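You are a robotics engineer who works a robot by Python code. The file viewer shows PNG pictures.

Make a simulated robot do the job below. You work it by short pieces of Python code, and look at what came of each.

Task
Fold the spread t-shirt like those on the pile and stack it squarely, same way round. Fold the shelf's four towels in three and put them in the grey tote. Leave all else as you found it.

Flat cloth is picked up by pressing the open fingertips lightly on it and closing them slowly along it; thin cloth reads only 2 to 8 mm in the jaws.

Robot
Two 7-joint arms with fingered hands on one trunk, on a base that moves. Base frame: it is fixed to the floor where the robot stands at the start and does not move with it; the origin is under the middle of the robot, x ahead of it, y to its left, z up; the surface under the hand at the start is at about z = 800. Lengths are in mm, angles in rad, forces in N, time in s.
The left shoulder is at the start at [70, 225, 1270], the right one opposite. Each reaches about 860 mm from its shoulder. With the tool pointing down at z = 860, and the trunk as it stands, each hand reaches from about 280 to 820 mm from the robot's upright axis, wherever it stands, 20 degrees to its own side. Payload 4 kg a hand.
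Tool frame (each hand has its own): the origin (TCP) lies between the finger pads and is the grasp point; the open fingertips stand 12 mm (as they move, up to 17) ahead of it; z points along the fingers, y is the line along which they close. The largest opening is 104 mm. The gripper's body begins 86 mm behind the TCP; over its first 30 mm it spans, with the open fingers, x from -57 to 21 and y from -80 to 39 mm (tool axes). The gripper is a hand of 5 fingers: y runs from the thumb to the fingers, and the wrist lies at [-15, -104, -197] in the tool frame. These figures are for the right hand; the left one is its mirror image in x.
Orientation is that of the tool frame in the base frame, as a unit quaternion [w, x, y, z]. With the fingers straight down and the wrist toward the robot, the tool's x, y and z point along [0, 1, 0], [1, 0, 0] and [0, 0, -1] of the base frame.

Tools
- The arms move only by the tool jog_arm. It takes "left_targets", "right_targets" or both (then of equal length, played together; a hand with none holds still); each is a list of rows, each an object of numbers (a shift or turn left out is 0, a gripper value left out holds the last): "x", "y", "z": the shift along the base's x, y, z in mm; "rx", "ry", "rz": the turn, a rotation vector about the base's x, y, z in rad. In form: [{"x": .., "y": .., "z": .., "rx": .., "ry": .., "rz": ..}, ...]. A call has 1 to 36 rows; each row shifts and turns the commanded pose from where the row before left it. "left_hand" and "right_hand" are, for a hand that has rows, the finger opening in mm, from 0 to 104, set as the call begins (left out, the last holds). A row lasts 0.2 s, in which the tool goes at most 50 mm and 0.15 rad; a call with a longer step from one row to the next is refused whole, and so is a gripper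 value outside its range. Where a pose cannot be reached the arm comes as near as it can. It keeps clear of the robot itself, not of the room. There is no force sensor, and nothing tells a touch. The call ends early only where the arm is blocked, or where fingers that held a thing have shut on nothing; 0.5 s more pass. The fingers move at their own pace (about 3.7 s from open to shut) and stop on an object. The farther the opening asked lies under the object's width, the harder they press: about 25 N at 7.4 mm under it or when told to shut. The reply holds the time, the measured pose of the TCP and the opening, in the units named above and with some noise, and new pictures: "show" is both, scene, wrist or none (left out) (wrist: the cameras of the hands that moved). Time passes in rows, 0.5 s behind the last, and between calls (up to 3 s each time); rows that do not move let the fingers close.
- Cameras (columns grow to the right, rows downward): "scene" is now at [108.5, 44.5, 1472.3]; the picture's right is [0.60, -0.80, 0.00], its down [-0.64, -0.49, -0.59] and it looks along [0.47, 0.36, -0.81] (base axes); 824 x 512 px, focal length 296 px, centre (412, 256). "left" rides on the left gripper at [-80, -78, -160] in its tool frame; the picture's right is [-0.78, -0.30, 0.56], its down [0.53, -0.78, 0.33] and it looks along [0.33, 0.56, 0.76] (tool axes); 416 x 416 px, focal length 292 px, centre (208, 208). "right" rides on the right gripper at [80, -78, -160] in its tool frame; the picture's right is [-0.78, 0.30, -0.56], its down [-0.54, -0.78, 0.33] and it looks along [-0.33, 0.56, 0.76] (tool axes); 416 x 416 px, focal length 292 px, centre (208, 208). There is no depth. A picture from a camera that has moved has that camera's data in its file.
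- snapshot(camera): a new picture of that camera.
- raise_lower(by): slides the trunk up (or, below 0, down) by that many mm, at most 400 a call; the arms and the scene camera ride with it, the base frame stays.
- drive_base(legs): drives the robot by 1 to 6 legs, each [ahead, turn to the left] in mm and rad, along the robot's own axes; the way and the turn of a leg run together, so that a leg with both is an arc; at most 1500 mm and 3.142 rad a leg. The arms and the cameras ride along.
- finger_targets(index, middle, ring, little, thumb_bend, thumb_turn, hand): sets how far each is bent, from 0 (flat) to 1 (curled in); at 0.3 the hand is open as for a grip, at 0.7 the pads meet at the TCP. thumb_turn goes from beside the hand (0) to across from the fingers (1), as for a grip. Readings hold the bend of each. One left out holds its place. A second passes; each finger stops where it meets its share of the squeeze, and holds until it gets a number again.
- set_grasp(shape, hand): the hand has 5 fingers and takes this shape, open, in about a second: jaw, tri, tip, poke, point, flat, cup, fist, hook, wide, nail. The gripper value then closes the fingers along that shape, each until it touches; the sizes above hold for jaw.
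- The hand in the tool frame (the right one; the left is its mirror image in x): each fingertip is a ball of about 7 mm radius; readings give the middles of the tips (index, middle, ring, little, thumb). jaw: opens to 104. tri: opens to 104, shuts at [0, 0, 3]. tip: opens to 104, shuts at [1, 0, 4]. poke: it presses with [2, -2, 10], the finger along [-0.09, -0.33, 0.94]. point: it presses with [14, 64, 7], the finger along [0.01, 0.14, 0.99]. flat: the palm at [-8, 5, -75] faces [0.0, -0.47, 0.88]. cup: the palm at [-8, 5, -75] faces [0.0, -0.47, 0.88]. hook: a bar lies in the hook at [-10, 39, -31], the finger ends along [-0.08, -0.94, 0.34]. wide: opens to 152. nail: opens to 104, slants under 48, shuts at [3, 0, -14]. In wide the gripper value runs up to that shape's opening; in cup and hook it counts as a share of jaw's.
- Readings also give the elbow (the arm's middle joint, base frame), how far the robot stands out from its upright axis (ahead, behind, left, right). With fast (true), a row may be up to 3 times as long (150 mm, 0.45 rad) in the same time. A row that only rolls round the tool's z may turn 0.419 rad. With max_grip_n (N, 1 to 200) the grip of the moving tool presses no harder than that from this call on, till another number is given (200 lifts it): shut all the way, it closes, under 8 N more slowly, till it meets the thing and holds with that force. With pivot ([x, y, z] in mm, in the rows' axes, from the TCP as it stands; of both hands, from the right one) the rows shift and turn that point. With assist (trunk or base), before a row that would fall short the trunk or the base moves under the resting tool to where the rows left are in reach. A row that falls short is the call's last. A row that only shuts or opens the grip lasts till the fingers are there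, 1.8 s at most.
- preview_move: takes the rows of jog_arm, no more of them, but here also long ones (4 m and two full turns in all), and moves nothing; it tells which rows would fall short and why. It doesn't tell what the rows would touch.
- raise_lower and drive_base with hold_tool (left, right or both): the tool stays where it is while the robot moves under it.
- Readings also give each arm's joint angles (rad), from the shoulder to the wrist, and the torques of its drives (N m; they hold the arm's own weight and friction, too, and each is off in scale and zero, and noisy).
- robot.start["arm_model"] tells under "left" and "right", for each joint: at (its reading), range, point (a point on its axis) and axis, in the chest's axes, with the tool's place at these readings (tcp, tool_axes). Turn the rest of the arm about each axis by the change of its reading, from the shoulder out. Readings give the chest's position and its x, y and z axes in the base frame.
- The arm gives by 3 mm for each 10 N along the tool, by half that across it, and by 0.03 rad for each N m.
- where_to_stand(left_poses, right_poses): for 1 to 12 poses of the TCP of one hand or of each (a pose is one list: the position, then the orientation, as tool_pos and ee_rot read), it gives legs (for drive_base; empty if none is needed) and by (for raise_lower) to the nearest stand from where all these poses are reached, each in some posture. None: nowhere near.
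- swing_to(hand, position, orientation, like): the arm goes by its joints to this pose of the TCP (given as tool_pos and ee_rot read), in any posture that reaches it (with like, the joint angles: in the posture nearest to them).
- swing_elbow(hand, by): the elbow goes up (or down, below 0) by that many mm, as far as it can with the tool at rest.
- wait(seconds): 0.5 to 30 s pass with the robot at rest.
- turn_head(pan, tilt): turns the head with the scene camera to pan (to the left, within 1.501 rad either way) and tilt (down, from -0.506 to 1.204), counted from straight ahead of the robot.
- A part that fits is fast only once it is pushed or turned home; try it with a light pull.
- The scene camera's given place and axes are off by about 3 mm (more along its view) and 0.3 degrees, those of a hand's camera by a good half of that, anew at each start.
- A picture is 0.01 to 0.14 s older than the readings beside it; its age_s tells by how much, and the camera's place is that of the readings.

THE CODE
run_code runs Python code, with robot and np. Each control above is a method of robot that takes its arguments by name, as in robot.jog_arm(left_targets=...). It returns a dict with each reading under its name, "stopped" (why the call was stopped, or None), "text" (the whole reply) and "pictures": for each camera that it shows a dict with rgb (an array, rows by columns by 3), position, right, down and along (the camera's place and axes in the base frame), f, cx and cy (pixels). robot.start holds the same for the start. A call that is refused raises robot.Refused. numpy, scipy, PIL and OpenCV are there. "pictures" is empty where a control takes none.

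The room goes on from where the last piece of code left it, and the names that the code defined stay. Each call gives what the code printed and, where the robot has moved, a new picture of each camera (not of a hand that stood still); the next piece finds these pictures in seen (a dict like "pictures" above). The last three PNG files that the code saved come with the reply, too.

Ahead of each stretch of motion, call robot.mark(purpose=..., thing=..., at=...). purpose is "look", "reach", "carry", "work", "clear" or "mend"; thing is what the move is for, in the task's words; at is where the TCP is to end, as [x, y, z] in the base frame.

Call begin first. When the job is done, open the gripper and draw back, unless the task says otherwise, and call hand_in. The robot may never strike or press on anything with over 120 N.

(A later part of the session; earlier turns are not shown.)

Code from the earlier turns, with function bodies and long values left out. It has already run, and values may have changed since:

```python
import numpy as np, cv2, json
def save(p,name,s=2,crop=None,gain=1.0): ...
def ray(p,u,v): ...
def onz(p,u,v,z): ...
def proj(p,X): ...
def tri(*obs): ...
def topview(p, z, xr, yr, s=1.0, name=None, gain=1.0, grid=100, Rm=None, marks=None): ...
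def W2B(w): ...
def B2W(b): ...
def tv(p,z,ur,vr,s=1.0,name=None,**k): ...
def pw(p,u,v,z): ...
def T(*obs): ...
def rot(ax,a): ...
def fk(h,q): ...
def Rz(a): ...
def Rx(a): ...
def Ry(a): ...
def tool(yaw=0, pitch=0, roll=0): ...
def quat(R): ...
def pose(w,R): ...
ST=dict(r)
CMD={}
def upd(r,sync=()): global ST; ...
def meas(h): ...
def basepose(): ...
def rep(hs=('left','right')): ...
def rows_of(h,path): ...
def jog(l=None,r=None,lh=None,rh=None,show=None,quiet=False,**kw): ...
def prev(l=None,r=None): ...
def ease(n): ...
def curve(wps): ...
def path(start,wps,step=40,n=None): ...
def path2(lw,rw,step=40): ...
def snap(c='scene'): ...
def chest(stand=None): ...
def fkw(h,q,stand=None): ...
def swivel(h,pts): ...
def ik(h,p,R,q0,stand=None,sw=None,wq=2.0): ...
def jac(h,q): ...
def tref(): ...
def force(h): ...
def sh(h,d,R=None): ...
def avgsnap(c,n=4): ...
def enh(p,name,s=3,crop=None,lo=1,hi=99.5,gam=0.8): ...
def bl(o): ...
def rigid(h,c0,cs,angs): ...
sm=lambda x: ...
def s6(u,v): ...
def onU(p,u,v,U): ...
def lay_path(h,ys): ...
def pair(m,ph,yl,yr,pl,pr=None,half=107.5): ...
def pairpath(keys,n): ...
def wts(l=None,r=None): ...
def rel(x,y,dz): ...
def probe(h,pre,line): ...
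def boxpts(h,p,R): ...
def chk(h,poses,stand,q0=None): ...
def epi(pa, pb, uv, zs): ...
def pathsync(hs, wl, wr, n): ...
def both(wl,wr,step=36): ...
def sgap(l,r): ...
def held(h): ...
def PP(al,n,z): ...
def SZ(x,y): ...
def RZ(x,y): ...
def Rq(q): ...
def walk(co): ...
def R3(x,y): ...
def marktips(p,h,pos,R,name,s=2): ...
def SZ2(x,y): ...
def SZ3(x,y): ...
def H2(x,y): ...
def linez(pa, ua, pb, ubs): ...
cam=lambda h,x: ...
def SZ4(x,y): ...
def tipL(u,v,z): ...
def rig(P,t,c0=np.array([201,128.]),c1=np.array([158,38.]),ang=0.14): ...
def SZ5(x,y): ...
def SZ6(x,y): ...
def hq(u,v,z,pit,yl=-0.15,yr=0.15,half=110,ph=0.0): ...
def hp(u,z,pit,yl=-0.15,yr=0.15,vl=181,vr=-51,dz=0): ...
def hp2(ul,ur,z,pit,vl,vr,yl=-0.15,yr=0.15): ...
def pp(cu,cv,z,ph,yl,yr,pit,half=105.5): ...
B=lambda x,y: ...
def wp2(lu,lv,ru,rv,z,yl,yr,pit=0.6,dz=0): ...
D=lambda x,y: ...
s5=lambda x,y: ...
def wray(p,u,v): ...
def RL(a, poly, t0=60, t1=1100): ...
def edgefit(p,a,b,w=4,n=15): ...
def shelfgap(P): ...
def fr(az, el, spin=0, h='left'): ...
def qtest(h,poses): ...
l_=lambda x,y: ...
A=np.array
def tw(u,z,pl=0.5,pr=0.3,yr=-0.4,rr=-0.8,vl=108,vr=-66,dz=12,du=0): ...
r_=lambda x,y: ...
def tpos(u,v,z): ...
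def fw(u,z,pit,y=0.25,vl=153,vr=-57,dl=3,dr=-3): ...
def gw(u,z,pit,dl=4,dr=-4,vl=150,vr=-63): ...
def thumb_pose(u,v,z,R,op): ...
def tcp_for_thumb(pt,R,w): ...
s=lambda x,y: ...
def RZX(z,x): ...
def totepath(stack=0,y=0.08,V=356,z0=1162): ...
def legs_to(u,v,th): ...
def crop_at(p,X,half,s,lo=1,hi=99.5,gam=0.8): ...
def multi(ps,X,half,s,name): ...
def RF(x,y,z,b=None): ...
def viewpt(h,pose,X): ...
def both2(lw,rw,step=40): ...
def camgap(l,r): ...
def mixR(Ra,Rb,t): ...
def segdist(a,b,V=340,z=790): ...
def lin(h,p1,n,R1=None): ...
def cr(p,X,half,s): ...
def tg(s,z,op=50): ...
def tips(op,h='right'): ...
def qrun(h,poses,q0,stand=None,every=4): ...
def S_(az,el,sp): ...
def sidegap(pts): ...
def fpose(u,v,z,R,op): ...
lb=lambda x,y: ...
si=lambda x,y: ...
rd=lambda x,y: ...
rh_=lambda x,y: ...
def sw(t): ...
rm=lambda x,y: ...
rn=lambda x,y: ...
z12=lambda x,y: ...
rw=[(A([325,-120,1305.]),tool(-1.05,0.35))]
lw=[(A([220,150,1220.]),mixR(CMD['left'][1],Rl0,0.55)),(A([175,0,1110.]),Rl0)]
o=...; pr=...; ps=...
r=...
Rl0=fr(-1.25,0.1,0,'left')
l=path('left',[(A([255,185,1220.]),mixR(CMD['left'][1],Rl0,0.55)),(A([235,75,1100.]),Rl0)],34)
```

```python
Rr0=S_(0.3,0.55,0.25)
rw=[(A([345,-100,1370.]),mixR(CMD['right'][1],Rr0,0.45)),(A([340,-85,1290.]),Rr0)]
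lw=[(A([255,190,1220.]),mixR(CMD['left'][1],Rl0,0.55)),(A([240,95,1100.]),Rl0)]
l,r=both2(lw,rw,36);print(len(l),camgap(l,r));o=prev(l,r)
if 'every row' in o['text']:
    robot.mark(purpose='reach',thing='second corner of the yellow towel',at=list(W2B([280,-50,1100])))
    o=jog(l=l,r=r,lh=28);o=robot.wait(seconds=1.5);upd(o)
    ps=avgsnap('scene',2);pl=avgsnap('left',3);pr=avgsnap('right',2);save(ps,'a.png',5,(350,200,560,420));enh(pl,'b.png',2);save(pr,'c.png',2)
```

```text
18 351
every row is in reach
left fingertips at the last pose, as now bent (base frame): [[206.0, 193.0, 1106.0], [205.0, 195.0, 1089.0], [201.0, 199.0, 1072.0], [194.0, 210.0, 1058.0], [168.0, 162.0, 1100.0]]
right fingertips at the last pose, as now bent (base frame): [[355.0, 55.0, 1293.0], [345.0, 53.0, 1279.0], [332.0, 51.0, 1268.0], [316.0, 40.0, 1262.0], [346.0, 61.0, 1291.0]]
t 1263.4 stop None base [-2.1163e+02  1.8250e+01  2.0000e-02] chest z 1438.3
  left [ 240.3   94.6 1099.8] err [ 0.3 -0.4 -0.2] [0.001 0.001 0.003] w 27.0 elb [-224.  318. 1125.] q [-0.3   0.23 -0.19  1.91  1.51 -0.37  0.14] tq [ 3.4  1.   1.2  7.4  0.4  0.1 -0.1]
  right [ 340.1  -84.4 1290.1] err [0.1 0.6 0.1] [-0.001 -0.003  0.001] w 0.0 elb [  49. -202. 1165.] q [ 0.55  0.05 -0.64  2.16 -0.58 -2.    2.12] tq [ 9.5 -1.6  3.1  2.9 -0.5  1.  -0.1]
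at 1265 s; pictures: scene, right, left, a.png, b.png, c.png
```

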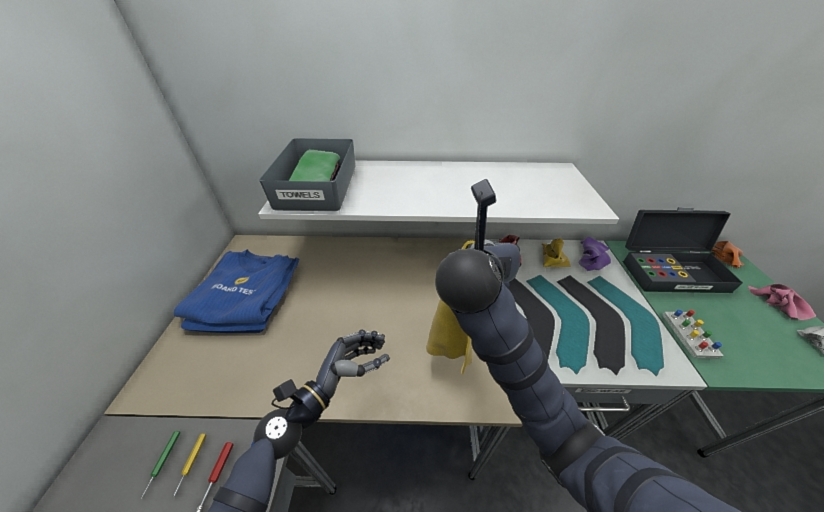

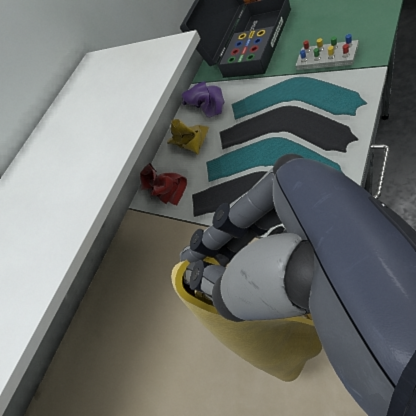

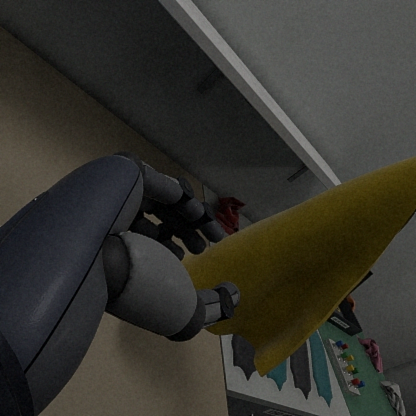

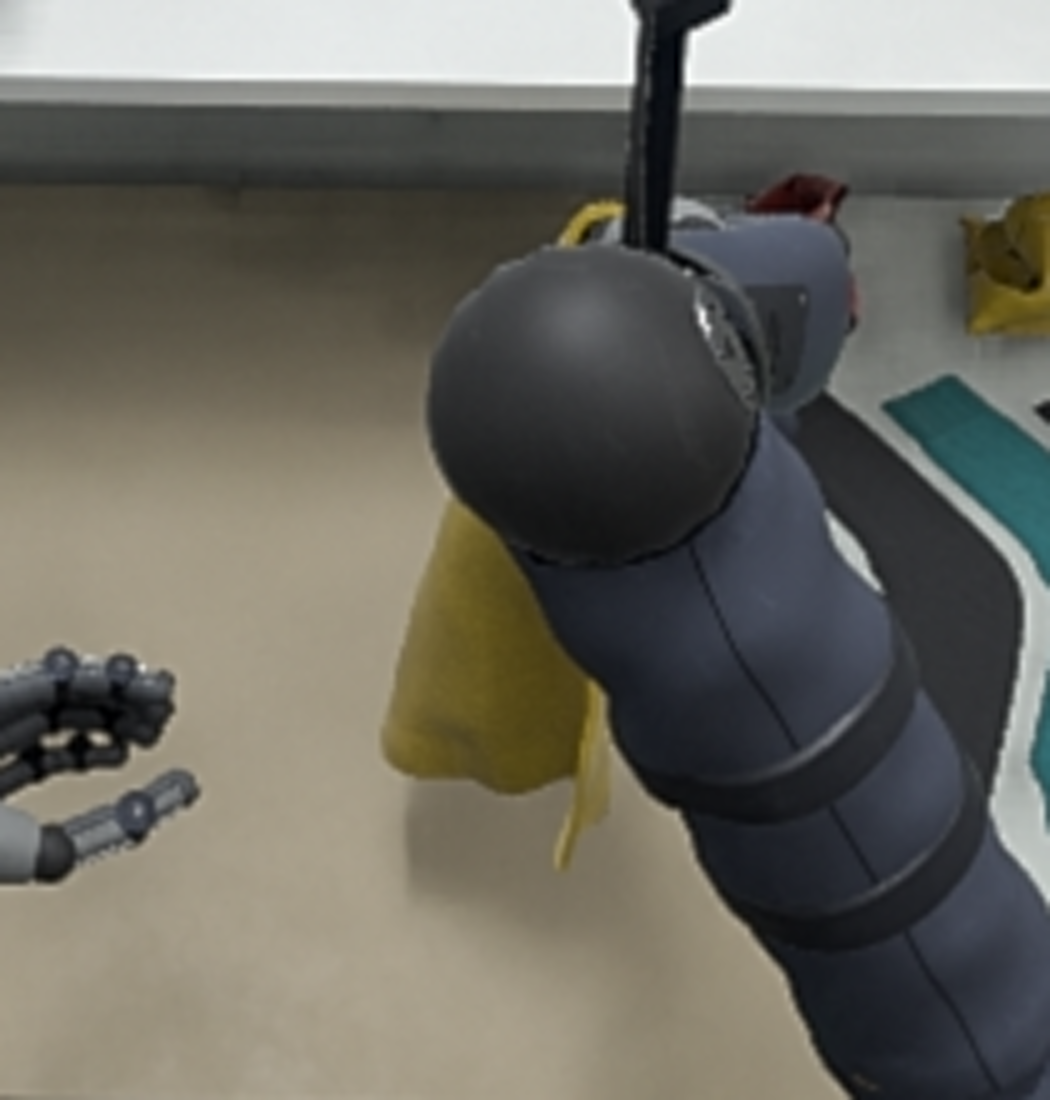

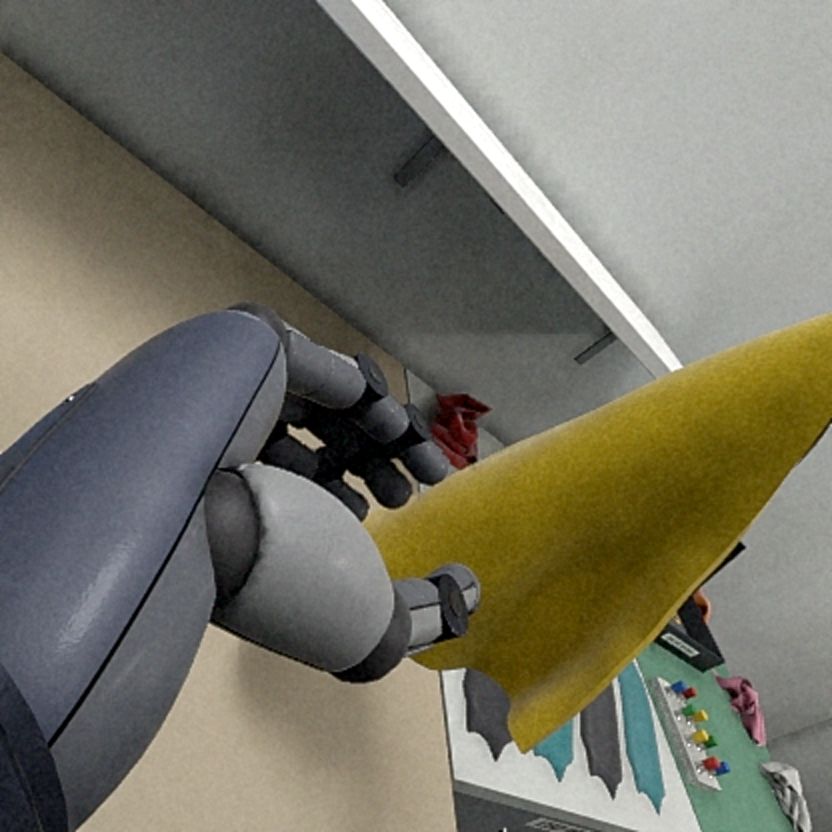

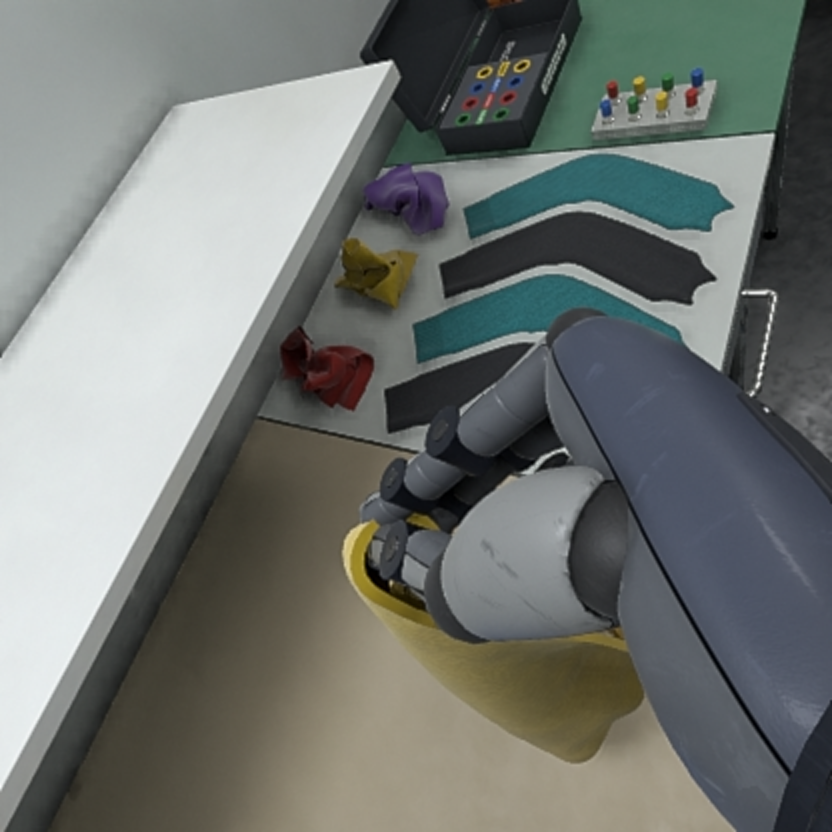

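```python
print('long-side corner',T((pl,262,376),(ps,463,374)))
stand2=(-211.6,18.3,0.02,1248)
c0=CMD['right']
wp=[(A([325,-85,1290.]),tool(0.0,0.55,-0.1)),(A([300,-70,1290.]),tool(1.1,0.3)),(A([280,-60,1290.]),tool(2.2,0.05)),(A([270,-60,1290.]),tool(3.2,-0.15,0.1))]
r=path('right',wp,40);print(len(r));q,mx=qrun('right',r,ST['right_joint angles'],None,6);print(mx)
wp2=[(A([230,-65,1220.]),tool(3.2,-0.15,0.4)),(A([175,-68,1175.]),tool(3.14,-0.1,0.6)),(A([155,-68,1088.]),tool(3.14,-0.1,0.6))]
r2=path(r[-1],wp2,40);q,mx=qrun('right',r2,q,None,3);print(mx)
wp3=[(A([300,-68,900.]),tool(3.14,-0.3,0.6)),(A([465,-75,892.]),tool(3.14,-0.6,0.6)),(A([400,-80,880.]),tool(3.2,-0.75,0.5)),(A([345,-83,838.]),tool(3.3,-0.9,0.4))]
r3=path((A([155,-68,898.]),wp2[-1][1]),wp3,40);q,mx=qrun('right',r3,q,stand2,3);print(mx)
```

```text
long-side corner (array([ 235.3,  -85.6, 1001.2]), [1.5, 1.5])
41
[ 340.  -85. 1290.] 0.0 [ 0.55  0.06 -0.64  2.16 -0.56 -2.    2.09] elb [  50. -207. 1165.]
[ 335.  -85. 1290.] 0.0 [ 0.62  0.34 -0.76  2.27 -0.33 -1.84  1.65] elb [  61. -294. 1189.]
[ 326.  -85. 1290.] 0.0 [ 0.76  0.59 -0.85  2.34 -0.   -1.63  1.17] elb [  71. -368. 1241.]
[ 311.  -77. 1290.] 0.0 [ 0.86  0.89 -0.77  2.24  0.83 -1.04  0.55] elb [  44. -447. 1307.]
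[ 295.  -67. 1290.] 0.0 [ 1.03  0.79 -0.78  1.88  1.66 -1.21 -0.45] elb [  83. -422. 1324.]
[ 282.  -60. 1290.] 0.0 [ 1.22  0.53 -0.89  1.52  1.89 -1.72 -1.06] elb [ 146. -350. 1348.]
[ 273.  -60. 1290.] 0.0 [ 1.34  0.4  -1.03  1.42  1.92 -2.01 -1.65] elb [ 171. -310. 1378.]
[ 270.  -60. 1290.] 0.0 [ 1.49  0.41 -1.25  1.46  1.97 -2.01 -2.  ] elb [ 176. -310. 1419.]
0.014122757981439749
[ 267.  -61. 1280.] 0.0 [ 1.46  0.44 -1.24  1.49  1.97 -1.97 -2.02] elb [ 172. -318. 1410.]
[ 206.  -67. 1202.] 0.0 [ 1.15  0.71 -1.15  1.8   1.98 -1.66 -2.18] elb [ 111. -398. 1338.]
[ 156.  -68. 1103.] 0.0 [ 0.89  0.81 -1.2   1.89  1.88 -1.43 -2.36] elb [  60. -425. 1293.]
[ 155.  -68. 1088.] 0.0 [ 0.87  0.81 -1.21  1.86  1.86 -1.42 -2.39] elb [  58. -424. 1287.]
0.008168516934546422
[165. -68. 898.] 0.0 [ 0.88  0.79 -1.21  1.84  1.85 -1.42 -2.39] elb [  61. -422. 1097.]
[252. -68. 900.] 0.0 [ 0.96  0.69 -1.19  1.6   1.82 -1.43 -2.48] elb [  89. -397. 1102.]
[356. -69. 899.] 0.0 [ 1.05  0.55 -1.17  1.27  1.76 -1.41 -2.63] elb [ 122. -357. 1110.]
[458. -74. 894.] 0.0 [ 1.14  0.36 -1.16  0.82  1.71 -1.34 -2.84] elb [ 155. -298. 1124.]
[397. -80. 879.] 0.0 [ 1.01  0.61 -1.23  1.42  1.46 -1.1  -2.5 ] elb [ 109. -374. 1105.]
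[345. -83. 838.] 0.0 [ 0.9   0.71 -1.31  1.67  1.15 -0.96 -2.34] elb [  76. -401. 1087.]
0.022406257202888216
at 1265 s; pictures: none, as the robot has not moved
```

```python
r=path('right',wp,46);print(len(r))
o=prev(r=r)
if 'every row' in o['text']:
    robot.mark(purpose='work',thing='yellow towel (turn its second corner to the left hand)',at=list(W2B([270,-60,1290])))
    for k in range(0,len(r),36): o=jog(r=r[k:k+36])
    o=robot.wait(seconds=1.5);upd(o);print(np.array(ST['right_fingertips'])[4])
    ps=avgsnap('scene',2);pl=avgsnap('left',3);pr=avgsnap('right',2);save(ps,'a.png',5,(350,200,560,420));enh(pl,'b.png',2);save(pr,'c.png',2)
```

```text
36
every row is in reach
right fingertips at the last pose, as now bent (base frame): [[273.0, 43.0, 1285.0], [266.0, 59.0, 1287.0], [260.0, 74.0, 1293.0], [251.0, 85.0, 1307.0], [277.0, 53.0, 1289.0]]
t 1272.6 stop None base [-2.1163e+02  1.8250e+01  2.0000e-02] chest z 1436.7
  right [ 270.5  -59.6 1290.6] err [0.5 0.4 0.6] [ 0.002  0.001 -0.001] w 0.0 elb [ 172. -318. 1469.] q [ 1.67  0.44 -1.52  1.45  2.13 -1.85 -2.09] tq [12.7  0.1  7.9 -0.2  0.3 -0.3 -0. ]
[ 1.  -3.1  1.5]
at 1276 s; pictures: scene, right, a.png, b.png, c.png
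```

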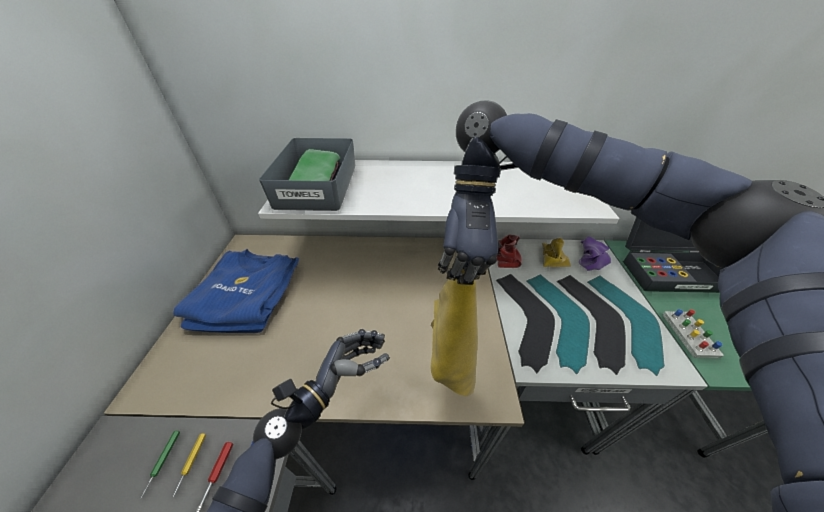

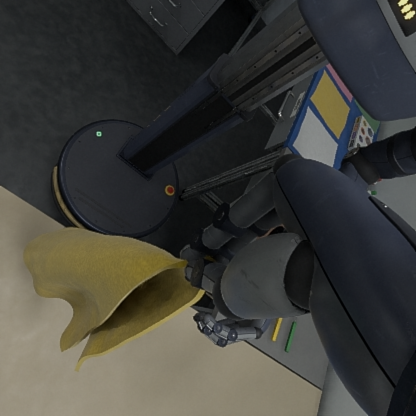

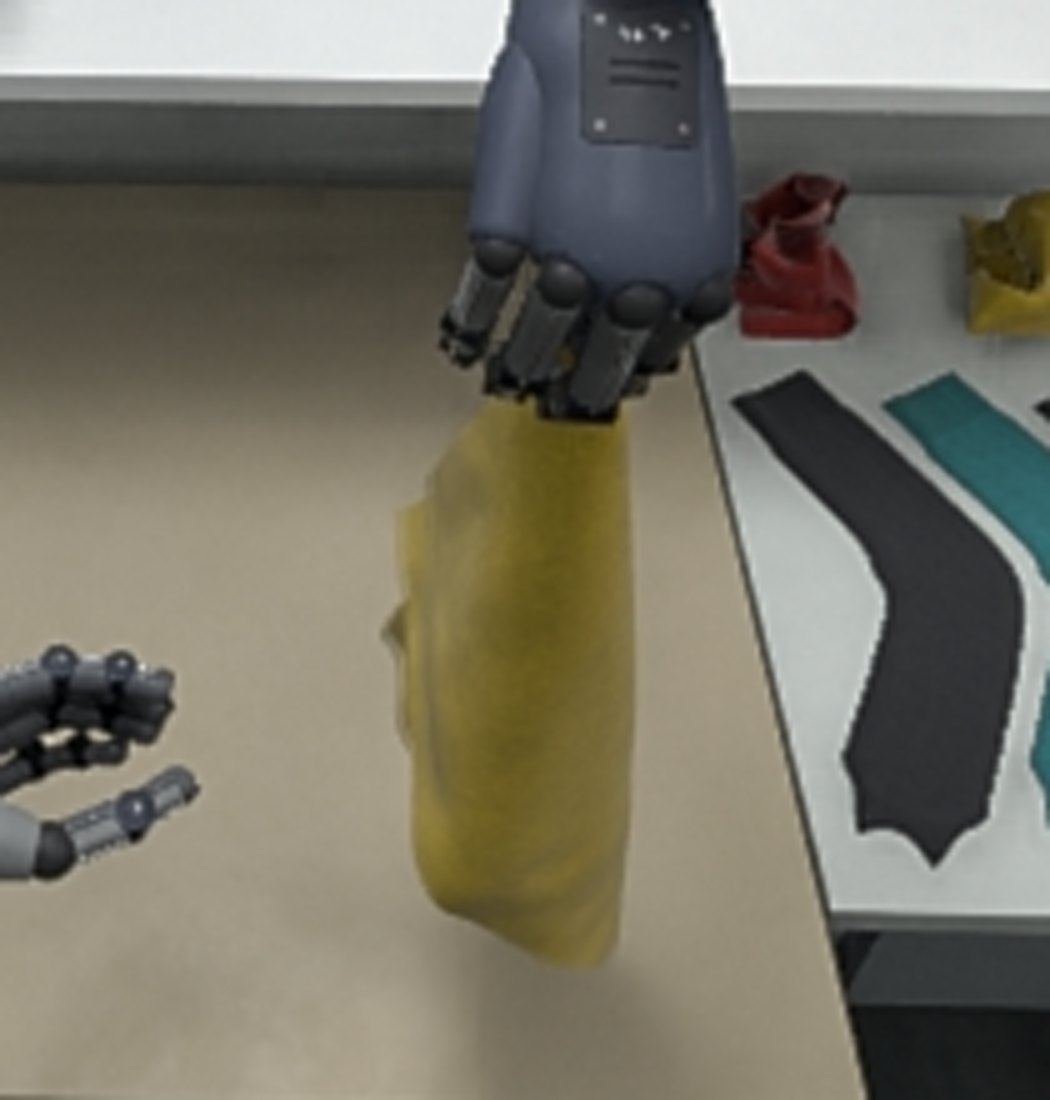

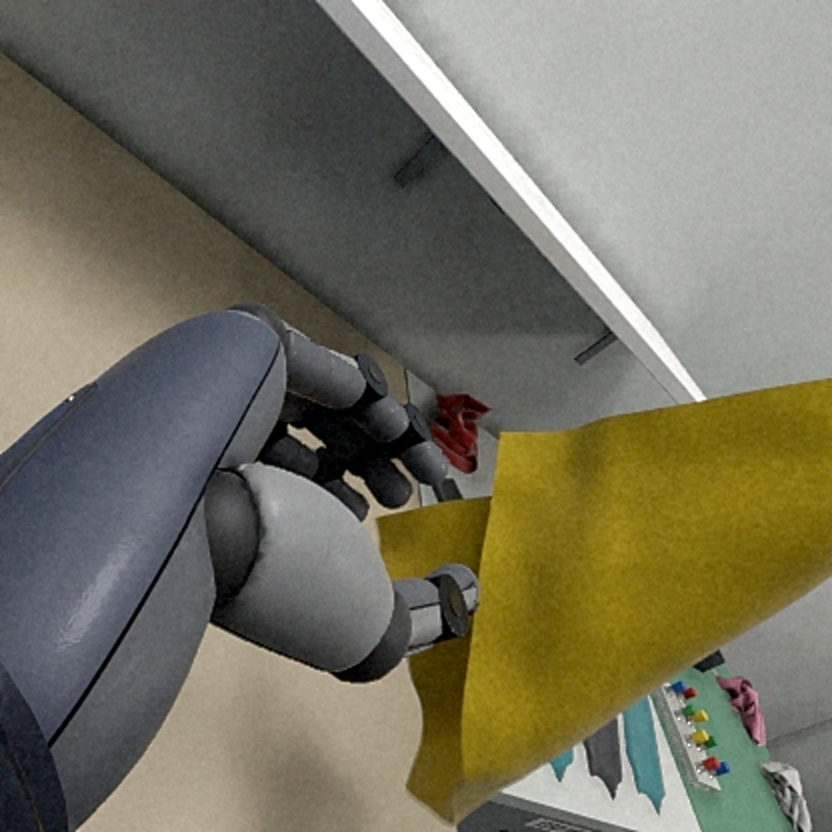

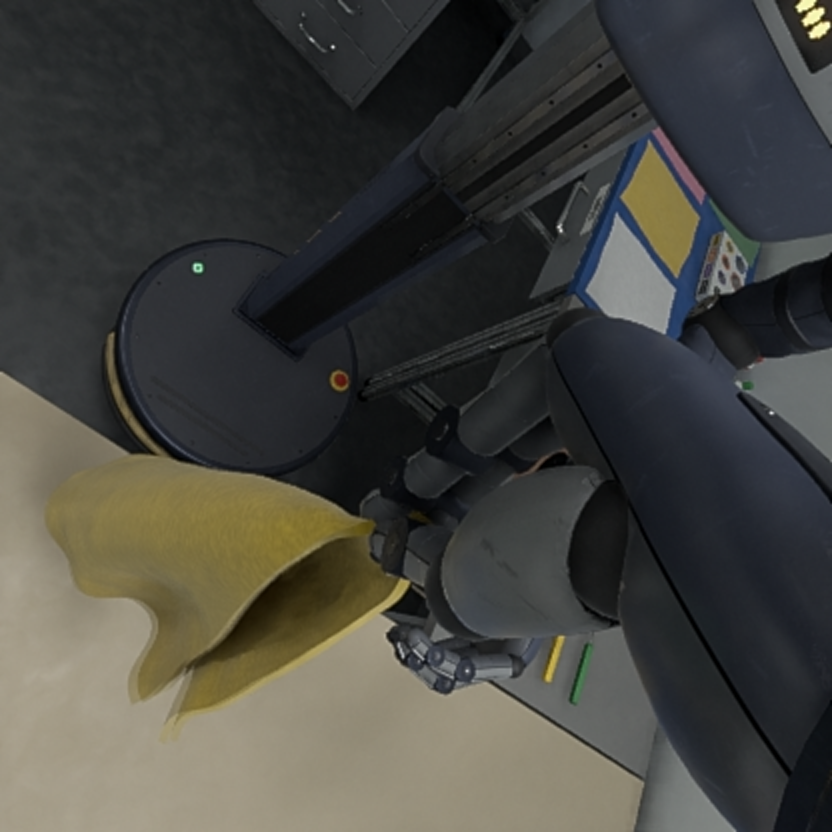

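```python
pl=avgsnap('left',3);pr=avgsnap('right',3);ps=avgsnap('scene',3)
enh(pl,'a.png',5,(180,170,380,370),gam=0.7);enh(pr,'b.png',7,(50,260,210,390),gam=0.9);enh(ps,'c.png',10,(415,270,490,360))
```

```text
at 1276 s; pictures: a.png, b.png, c.png
```

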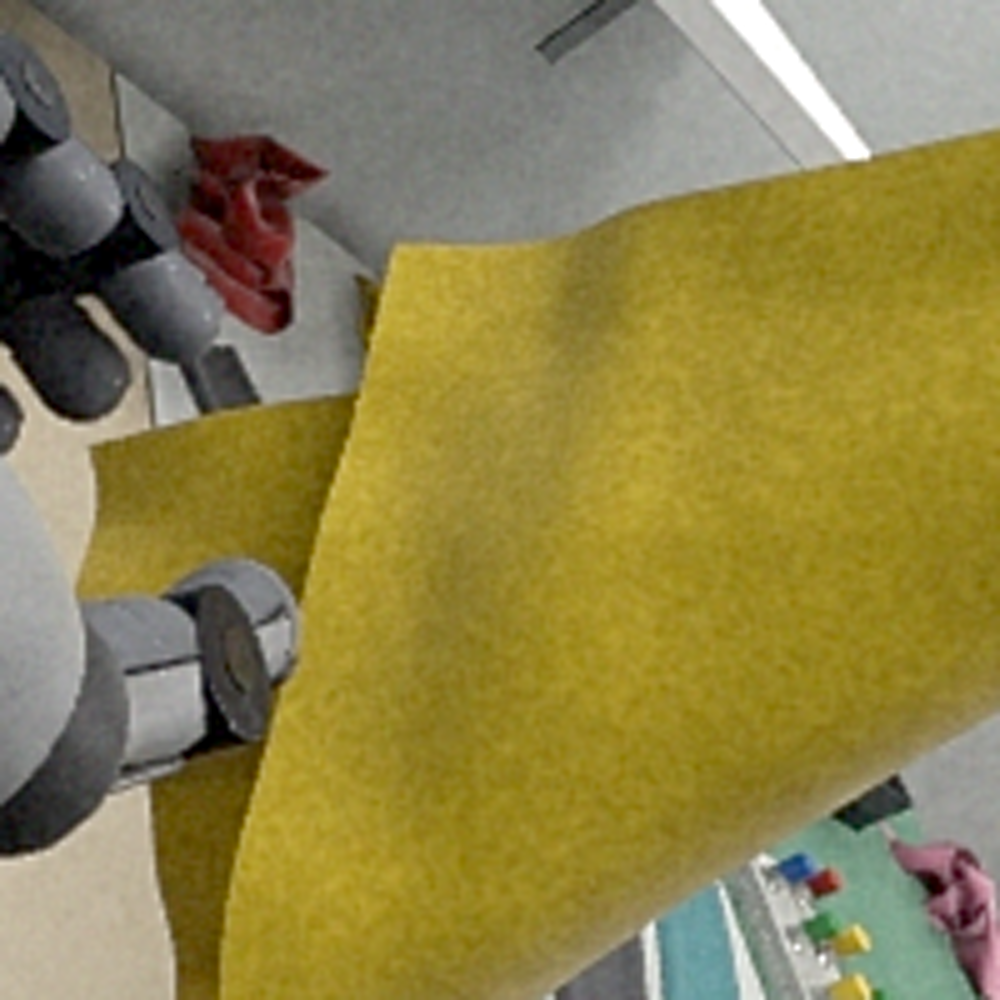

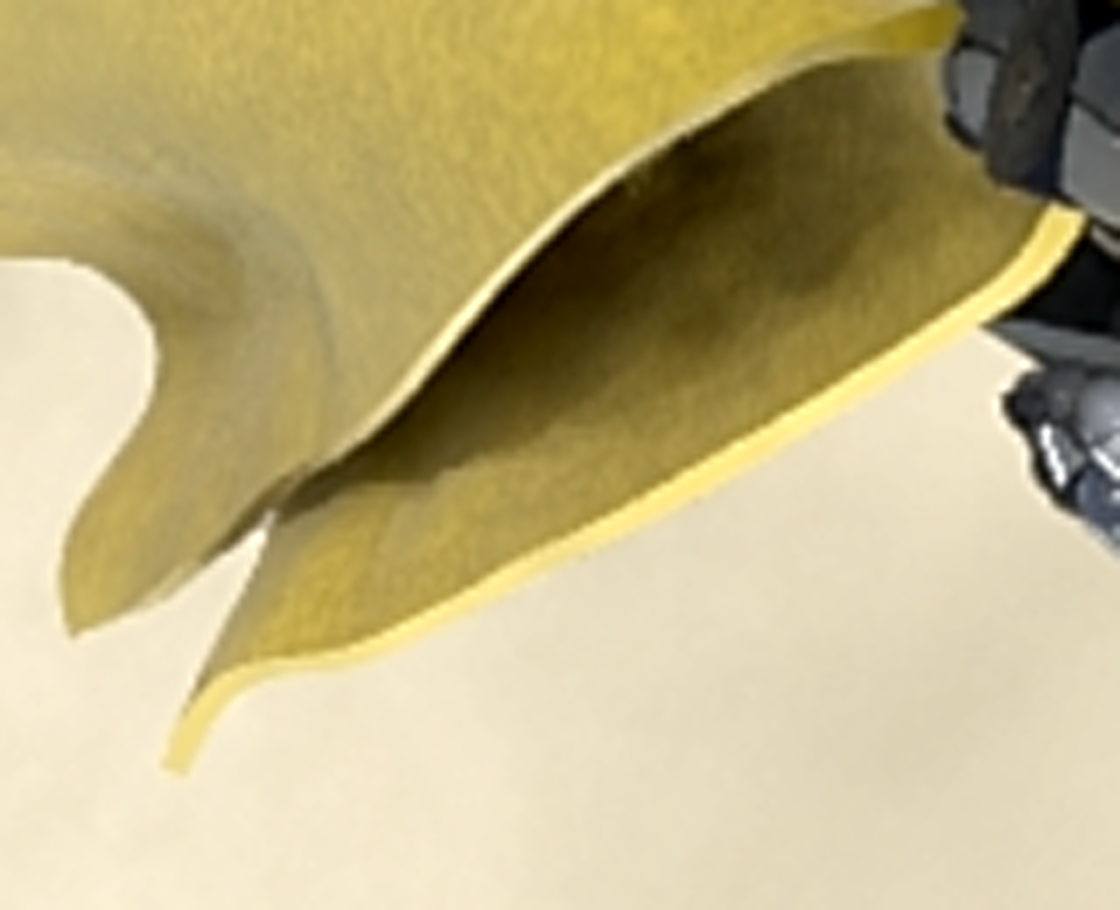

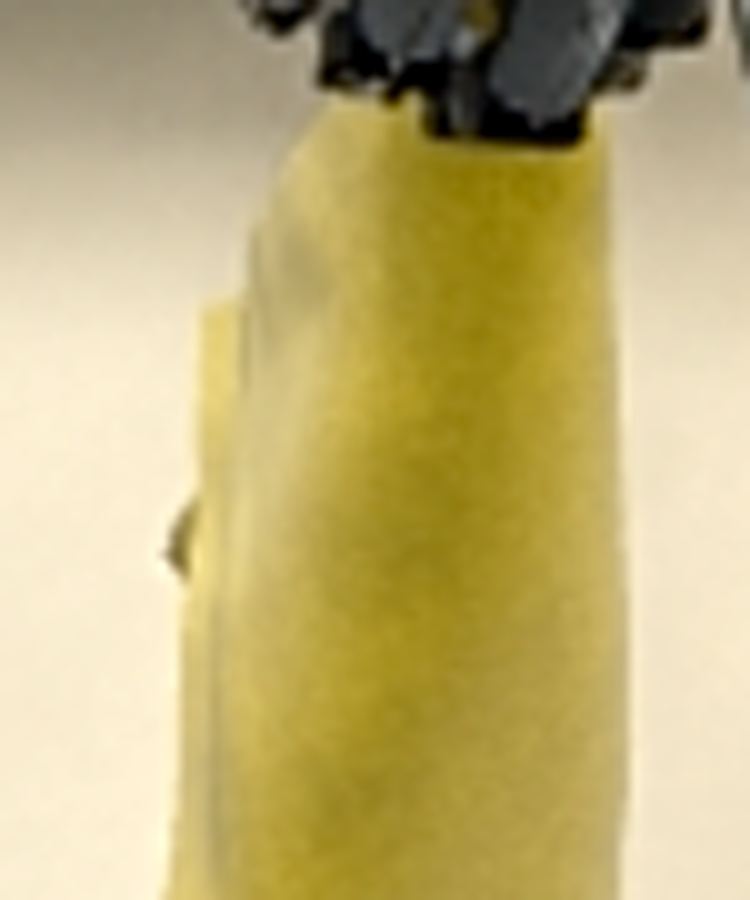

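```python
a5=lambda x,y:(pl,180+x/5,170+y/5);b7=lambda x,y:(pr,50+x/7,260+y/7);c10=lambda x,y:(ps,415+x/10,270+y/10)
Sx,e=T(a5(397,243),b7(175,770),c10(205,303));Pr=meas('right')[0];print(Sx,e,(Sx-Pr).round(),np.linalg.norm(Sx-Pr))
print('long corner',T(a5(92,447),b7(74,634),c10(165,553)))
poly=[b7(*q) for q in [(175,770),(200,715),(235,675),(350,655),(500,580),(700,480),(900,360)]]
for x,y in [(470,245),(560,240),(640,207),(850,162)]: print('hem',RL(a5(x,y),poly,150,400))
poly=[c10(*q) for q in [(203,303),(198,450),(188,600),(175,800),(168,900)]]
for x,y in [(375,320),(355,400),(322,530),(290,660)]: print('long',RL(a5(x,y),poly,150,400))
poly=[b7(*q) for q in [(74,634),(150,598),(290,480),(380,415),(500,275),(620,170)]]
for x,y in [(200,417),(350,396)]: print('other half edge',RL(a5(x,y),poly,150,500))
```

```text
[ 379.9  -23.5 1083.9] [1.3, 1.0, 2.2] [ 109.   36. -206.] 236.04979061213362
long corner (array([379.9, -19.2, 978.5]), [1.4, 2.2, 2.9])
hem (array([ 372.,  -30., 1100.]), 0.1)
hem (array([ 339.,  -12., 1127.]), 0.0)
hem (array([ 354.,  -32., 1140.]), 0.0)
hem (array([ 330.,  -29., 1181.]), 0.0)
long (array([ 362.,  -23., 1073.]), 0.0)
long (array([ 343.,  -22., 1063.]), 0.1)
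long (array([ 313.,  -19., 1048.]), 0.0)
long (array([ 286.,  -17., 1035.]), 0.1)
other half edge (array([ 367.,  -21., 1018.]), 0.0)
other half edge (array([ 351.,  -28., 1058.]), 0.1)
at 1276 s; pictures: none, as the robot has not moved
```

```python
for yw in (3.9,4.05,4.2):
  for pos in ([235,-95,1295],[225,-110,1290]):
    r=path('right',[(A(pos,float),tool(yw,-0.15,0.1))],30)
    q=np.array(ST['right_joint angles']);mx=0
    for p_,R_ in r: q,e,pts=ik('right',p_,R_,q);mx=max(mx,e)
    print(yw,pos,round(mx,1),q.round(2),np.round(pts[3]))
Rl1=fr(-2.15,-0.15,0,'left')
l=path('left',[(A([305,70,1090.]),Rl1)],30);q,mx=qrun('left',l,ST['left_joint angles'],None,4)
```

```text
3.9 [235, -95, 1295] 0.0 [ 1.76  0.48 -1.6   1.66  2.06 -2.01 -2.64] [ 164. -331. 1491.]
3.9 [225, -110, 1290] 0.0 [ 1.74  0.53 -1.59  1.73  2.05 -2.01 -2.63] [ 157. -347. 1485.]
4.05 [235, -95, 1295] 0.0 [ 1.79  0.46 -1.65  1.68  2.03 -2.01 -2.79] [ 163. -326. 1502.]
4.05 [225, -110, 1290] 0.0 [ 1.78  0.52 -1.64  1.75  2.02 -2.01 -2.77] [ 157. -343. 1496.]
4.2 [235, -95, 1295] 0.0 [ 1.82  0.45 -1.68  1.71  2.   -2.01 -2.92] [ 163. -323. 1511.]
4.2 [225, -110, 1290] 0.0 [ 1.81  0.51 -1.67  1.77  1.99 -2.01 -2.91] [ 157. -339. 1505.]
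[ 242.   94. 1100.] 0.0 [-0.28  0.24 -0.19  1.9   1.55 -0.41  0.13] elb [-217.  321. 1122.]
[ 269.   84. 1096.] 0.0 [ 0.01  0.26 -0.18  1.55  1.87 -0.85 -0.04] elb [-126.  330. 1117.]
[ 297.   73. 1091.] 0.0 [ 0.4   0.2  -0.27  0.98  2.02 -1.34 -0.18] elb [  -4.  312. 1146.]
[ 305.   70. 1090.] 0.0 [ 0.54  0.16 -0.3   0.73  2.03 -1.49 -0.26] elb [  37.  298. 1167.]
at 1276 s; pictures: none, as the robot has not moved
```

```python
l,r=both2([(A([300,72,1088.]),Rl1)],[(A([226,-100,1295.]),tool(4.1,-0.15,0.1))],26);print(len(l),camgap(l,r));o=prev(l,r)
if 'every row' in o['text']:
    robot.mark(purpose='reach',thing='second corner of the yellow towel',at=list(W2B([252,-12,1096])))
    o=jog(l=l,r=r,lh=30);o=robot.wait(seconds=2.0);upd(o)
    pl=avgsnap('left',3);pr=avgsnap('right',3);ps=avgsnap('scene',3)
    enh(pl,'a.png',4,(160,140,410,390),gam=0.7);enh(pr,'b.png',5,(40,230,260,410),gam=0.9);enh(ps,'c.png',6,(360,260,520,410))
```

```text
12 484
every row is in reach
left fingertips at the last pose, as now bent (base frame): [[269.0, 176.0, 1094.0], [269.0, 174.0, 1077.0], [269.0, 175.0, 1060.0], [273.0, 184.0, 1043.0], [227.0, 184.0, 1087.0]]
right fingertips at the last pose, as now bent (base frame): [[252.0, -8.0, 1289.0], [236.0, -3.0, 1292.0], [221.0, 2.0, 1298.0], [206.0, 1.0, 1312.0], [248.0, -1.0, 1294.0]]
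t 1278.8 stop None base [-2.1163e+02  1.8250e+01  2.0000e-02] chest z 1437.8
  left [ 300.3   71.7 1087.5] err [ 0.3 -0.3 -0.5] [ 0.    -0.002 -0.002] w 29.1 elb [  33.  302. 1166.] q [ 0.53  0.17 -0.32  0.74  2.05 -1.48 -0.27] tq [12.8  1.3  1.8  6.   1.  -0.4 -0. ]
  right [ 226.7  -99.3 1295.1] err [0.7 0.7 0.1] [ 0.001  0.    -0.   ] w 0.0 elb [ 155. -329. 1527.] q [ 1.88  0.48 -1.76  1.73  2.07 -1.94 -2.85] tq [11.6 -0.2  6.8 -0.6  0.1 -0.6 -0. ]
at 1282 s; pictures: scene, right, left, a.png, b.png, c.png
```

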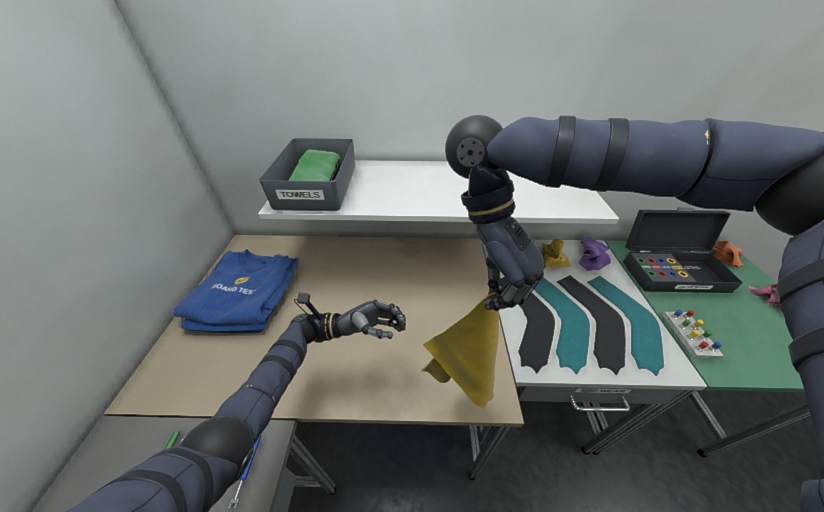

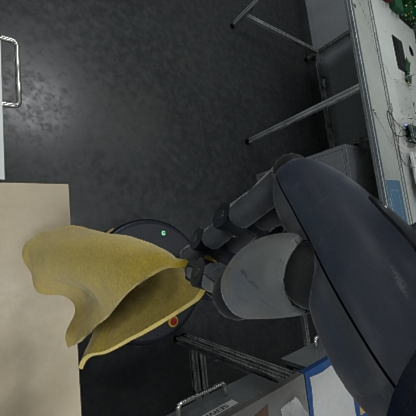

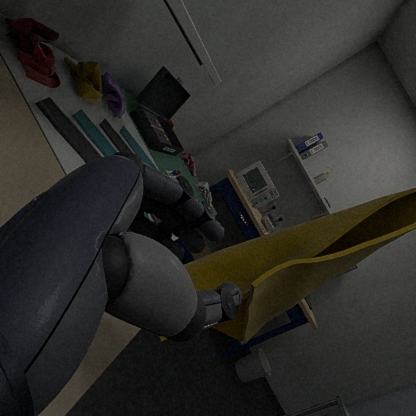

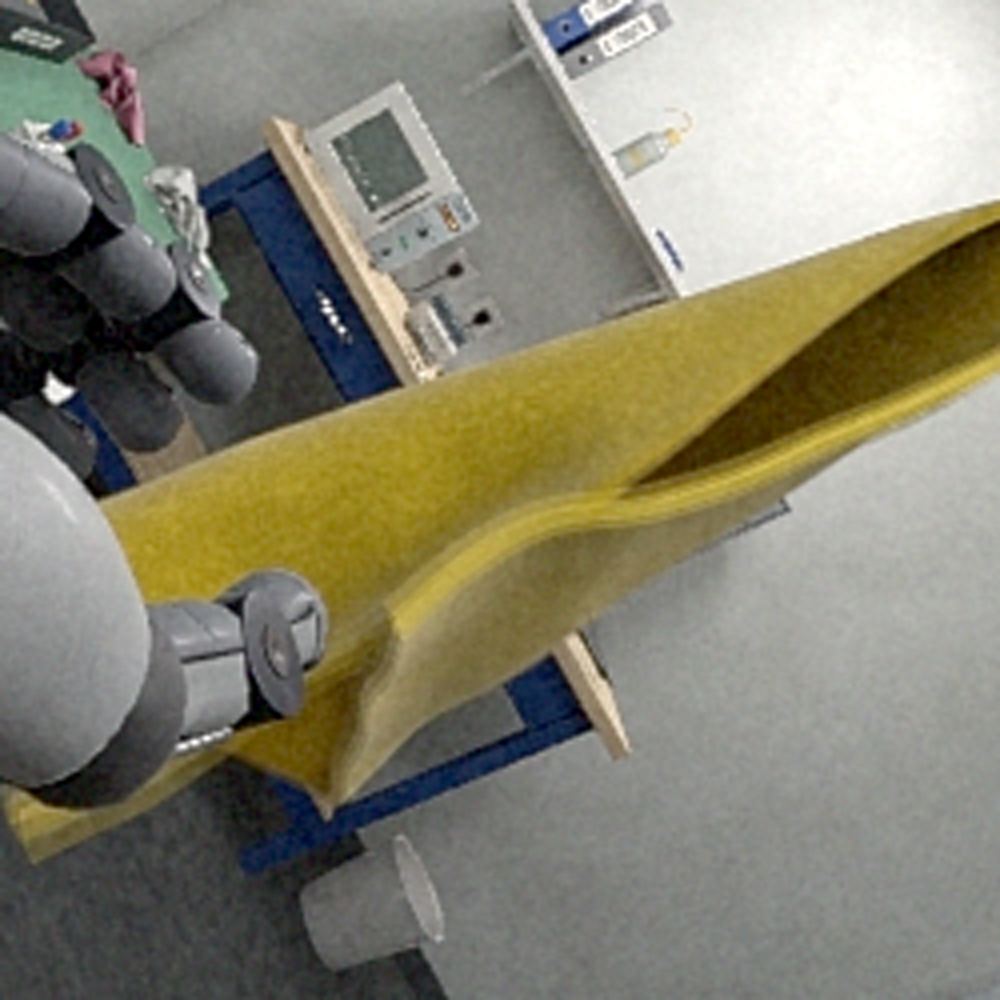

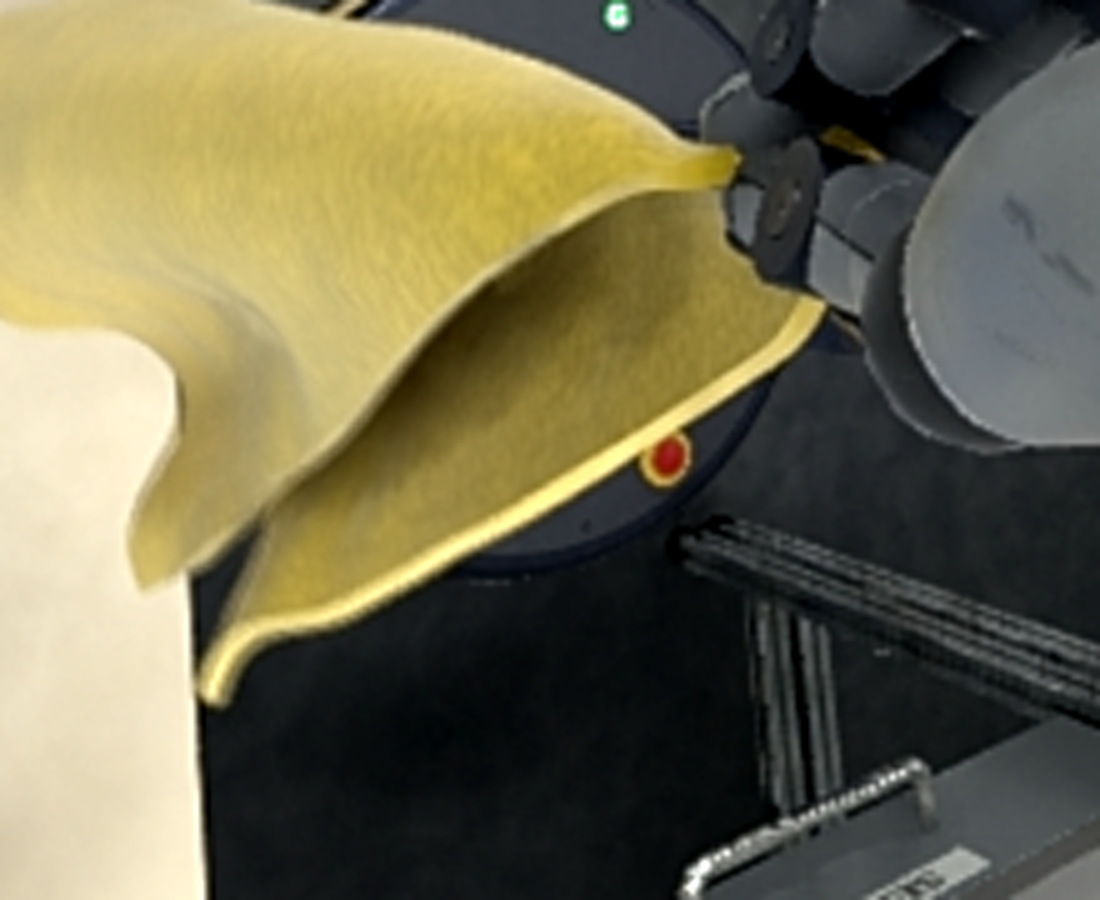

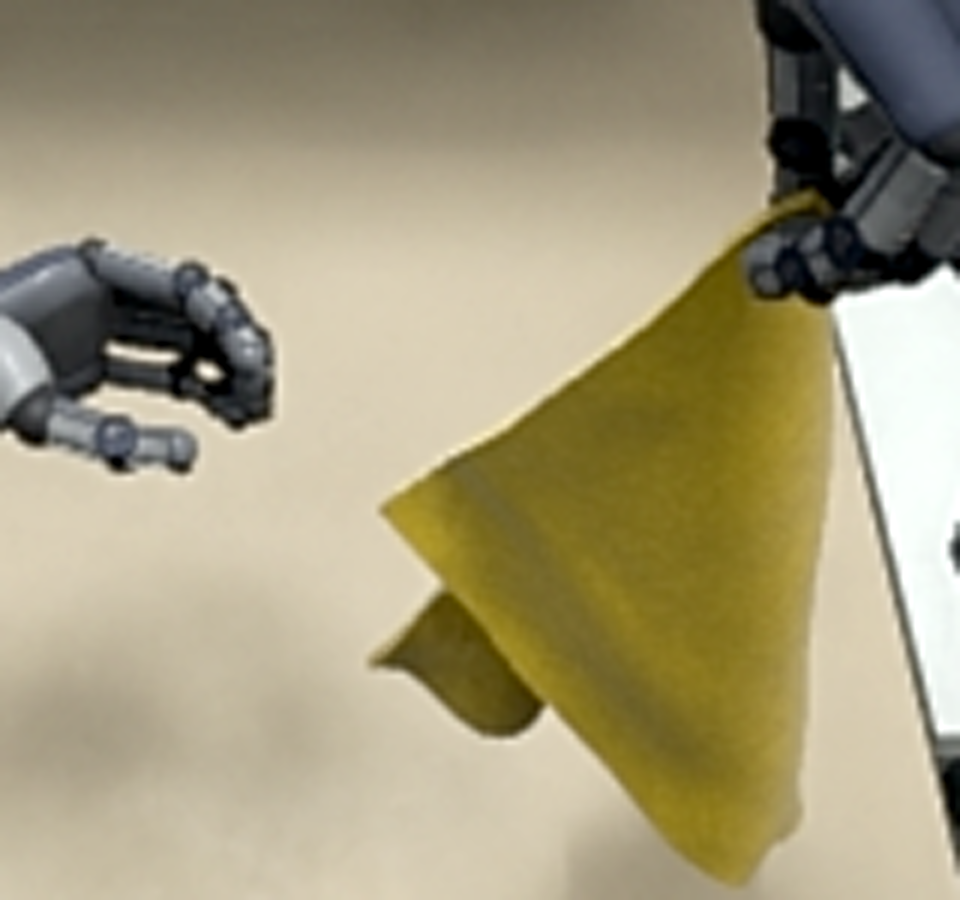

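```python
import inspect
pl=snap('left'); pr=snap('right'); ps=snap('scene')
enh(pl,'l.png',2); save(pr,'r.png',2); save(ps,'s.png',3,crop=(300,200,560,460))
print(rep())
```

```text
t 1280.9 stop None base [-2.1163e+02  1.8250e+01  2.0000e-02] chest z 1437.8
  left [ 300.6   71.8 1087.4] err [ 0.6 -0.2 -0.6] [ 0.004 -0.002  0.001] w 29.1 elb [  33.  302. 1166.] q [ 0.53  0.18 -0.32  0.74  2.05 -1.48 -0.27] tq [13.4  1.   1.8  6.   1.2 -0.5 -0. ]
  right [ 226.5  -99.7 1294.7] err [ 0.5  0.3 -0.3] [-0.001  0.002 -0.002] w 0.0 elb [ 155. -329. 1527.] q [ 1.88  0.48 -1.76  1.73  2.07 -1.94 -2.85] tq [11.8 -0.3  7.  -1.   0.1 -0.6 -0.1]
None
at 1282 s; pictures: l.png, r.png, s.png
```

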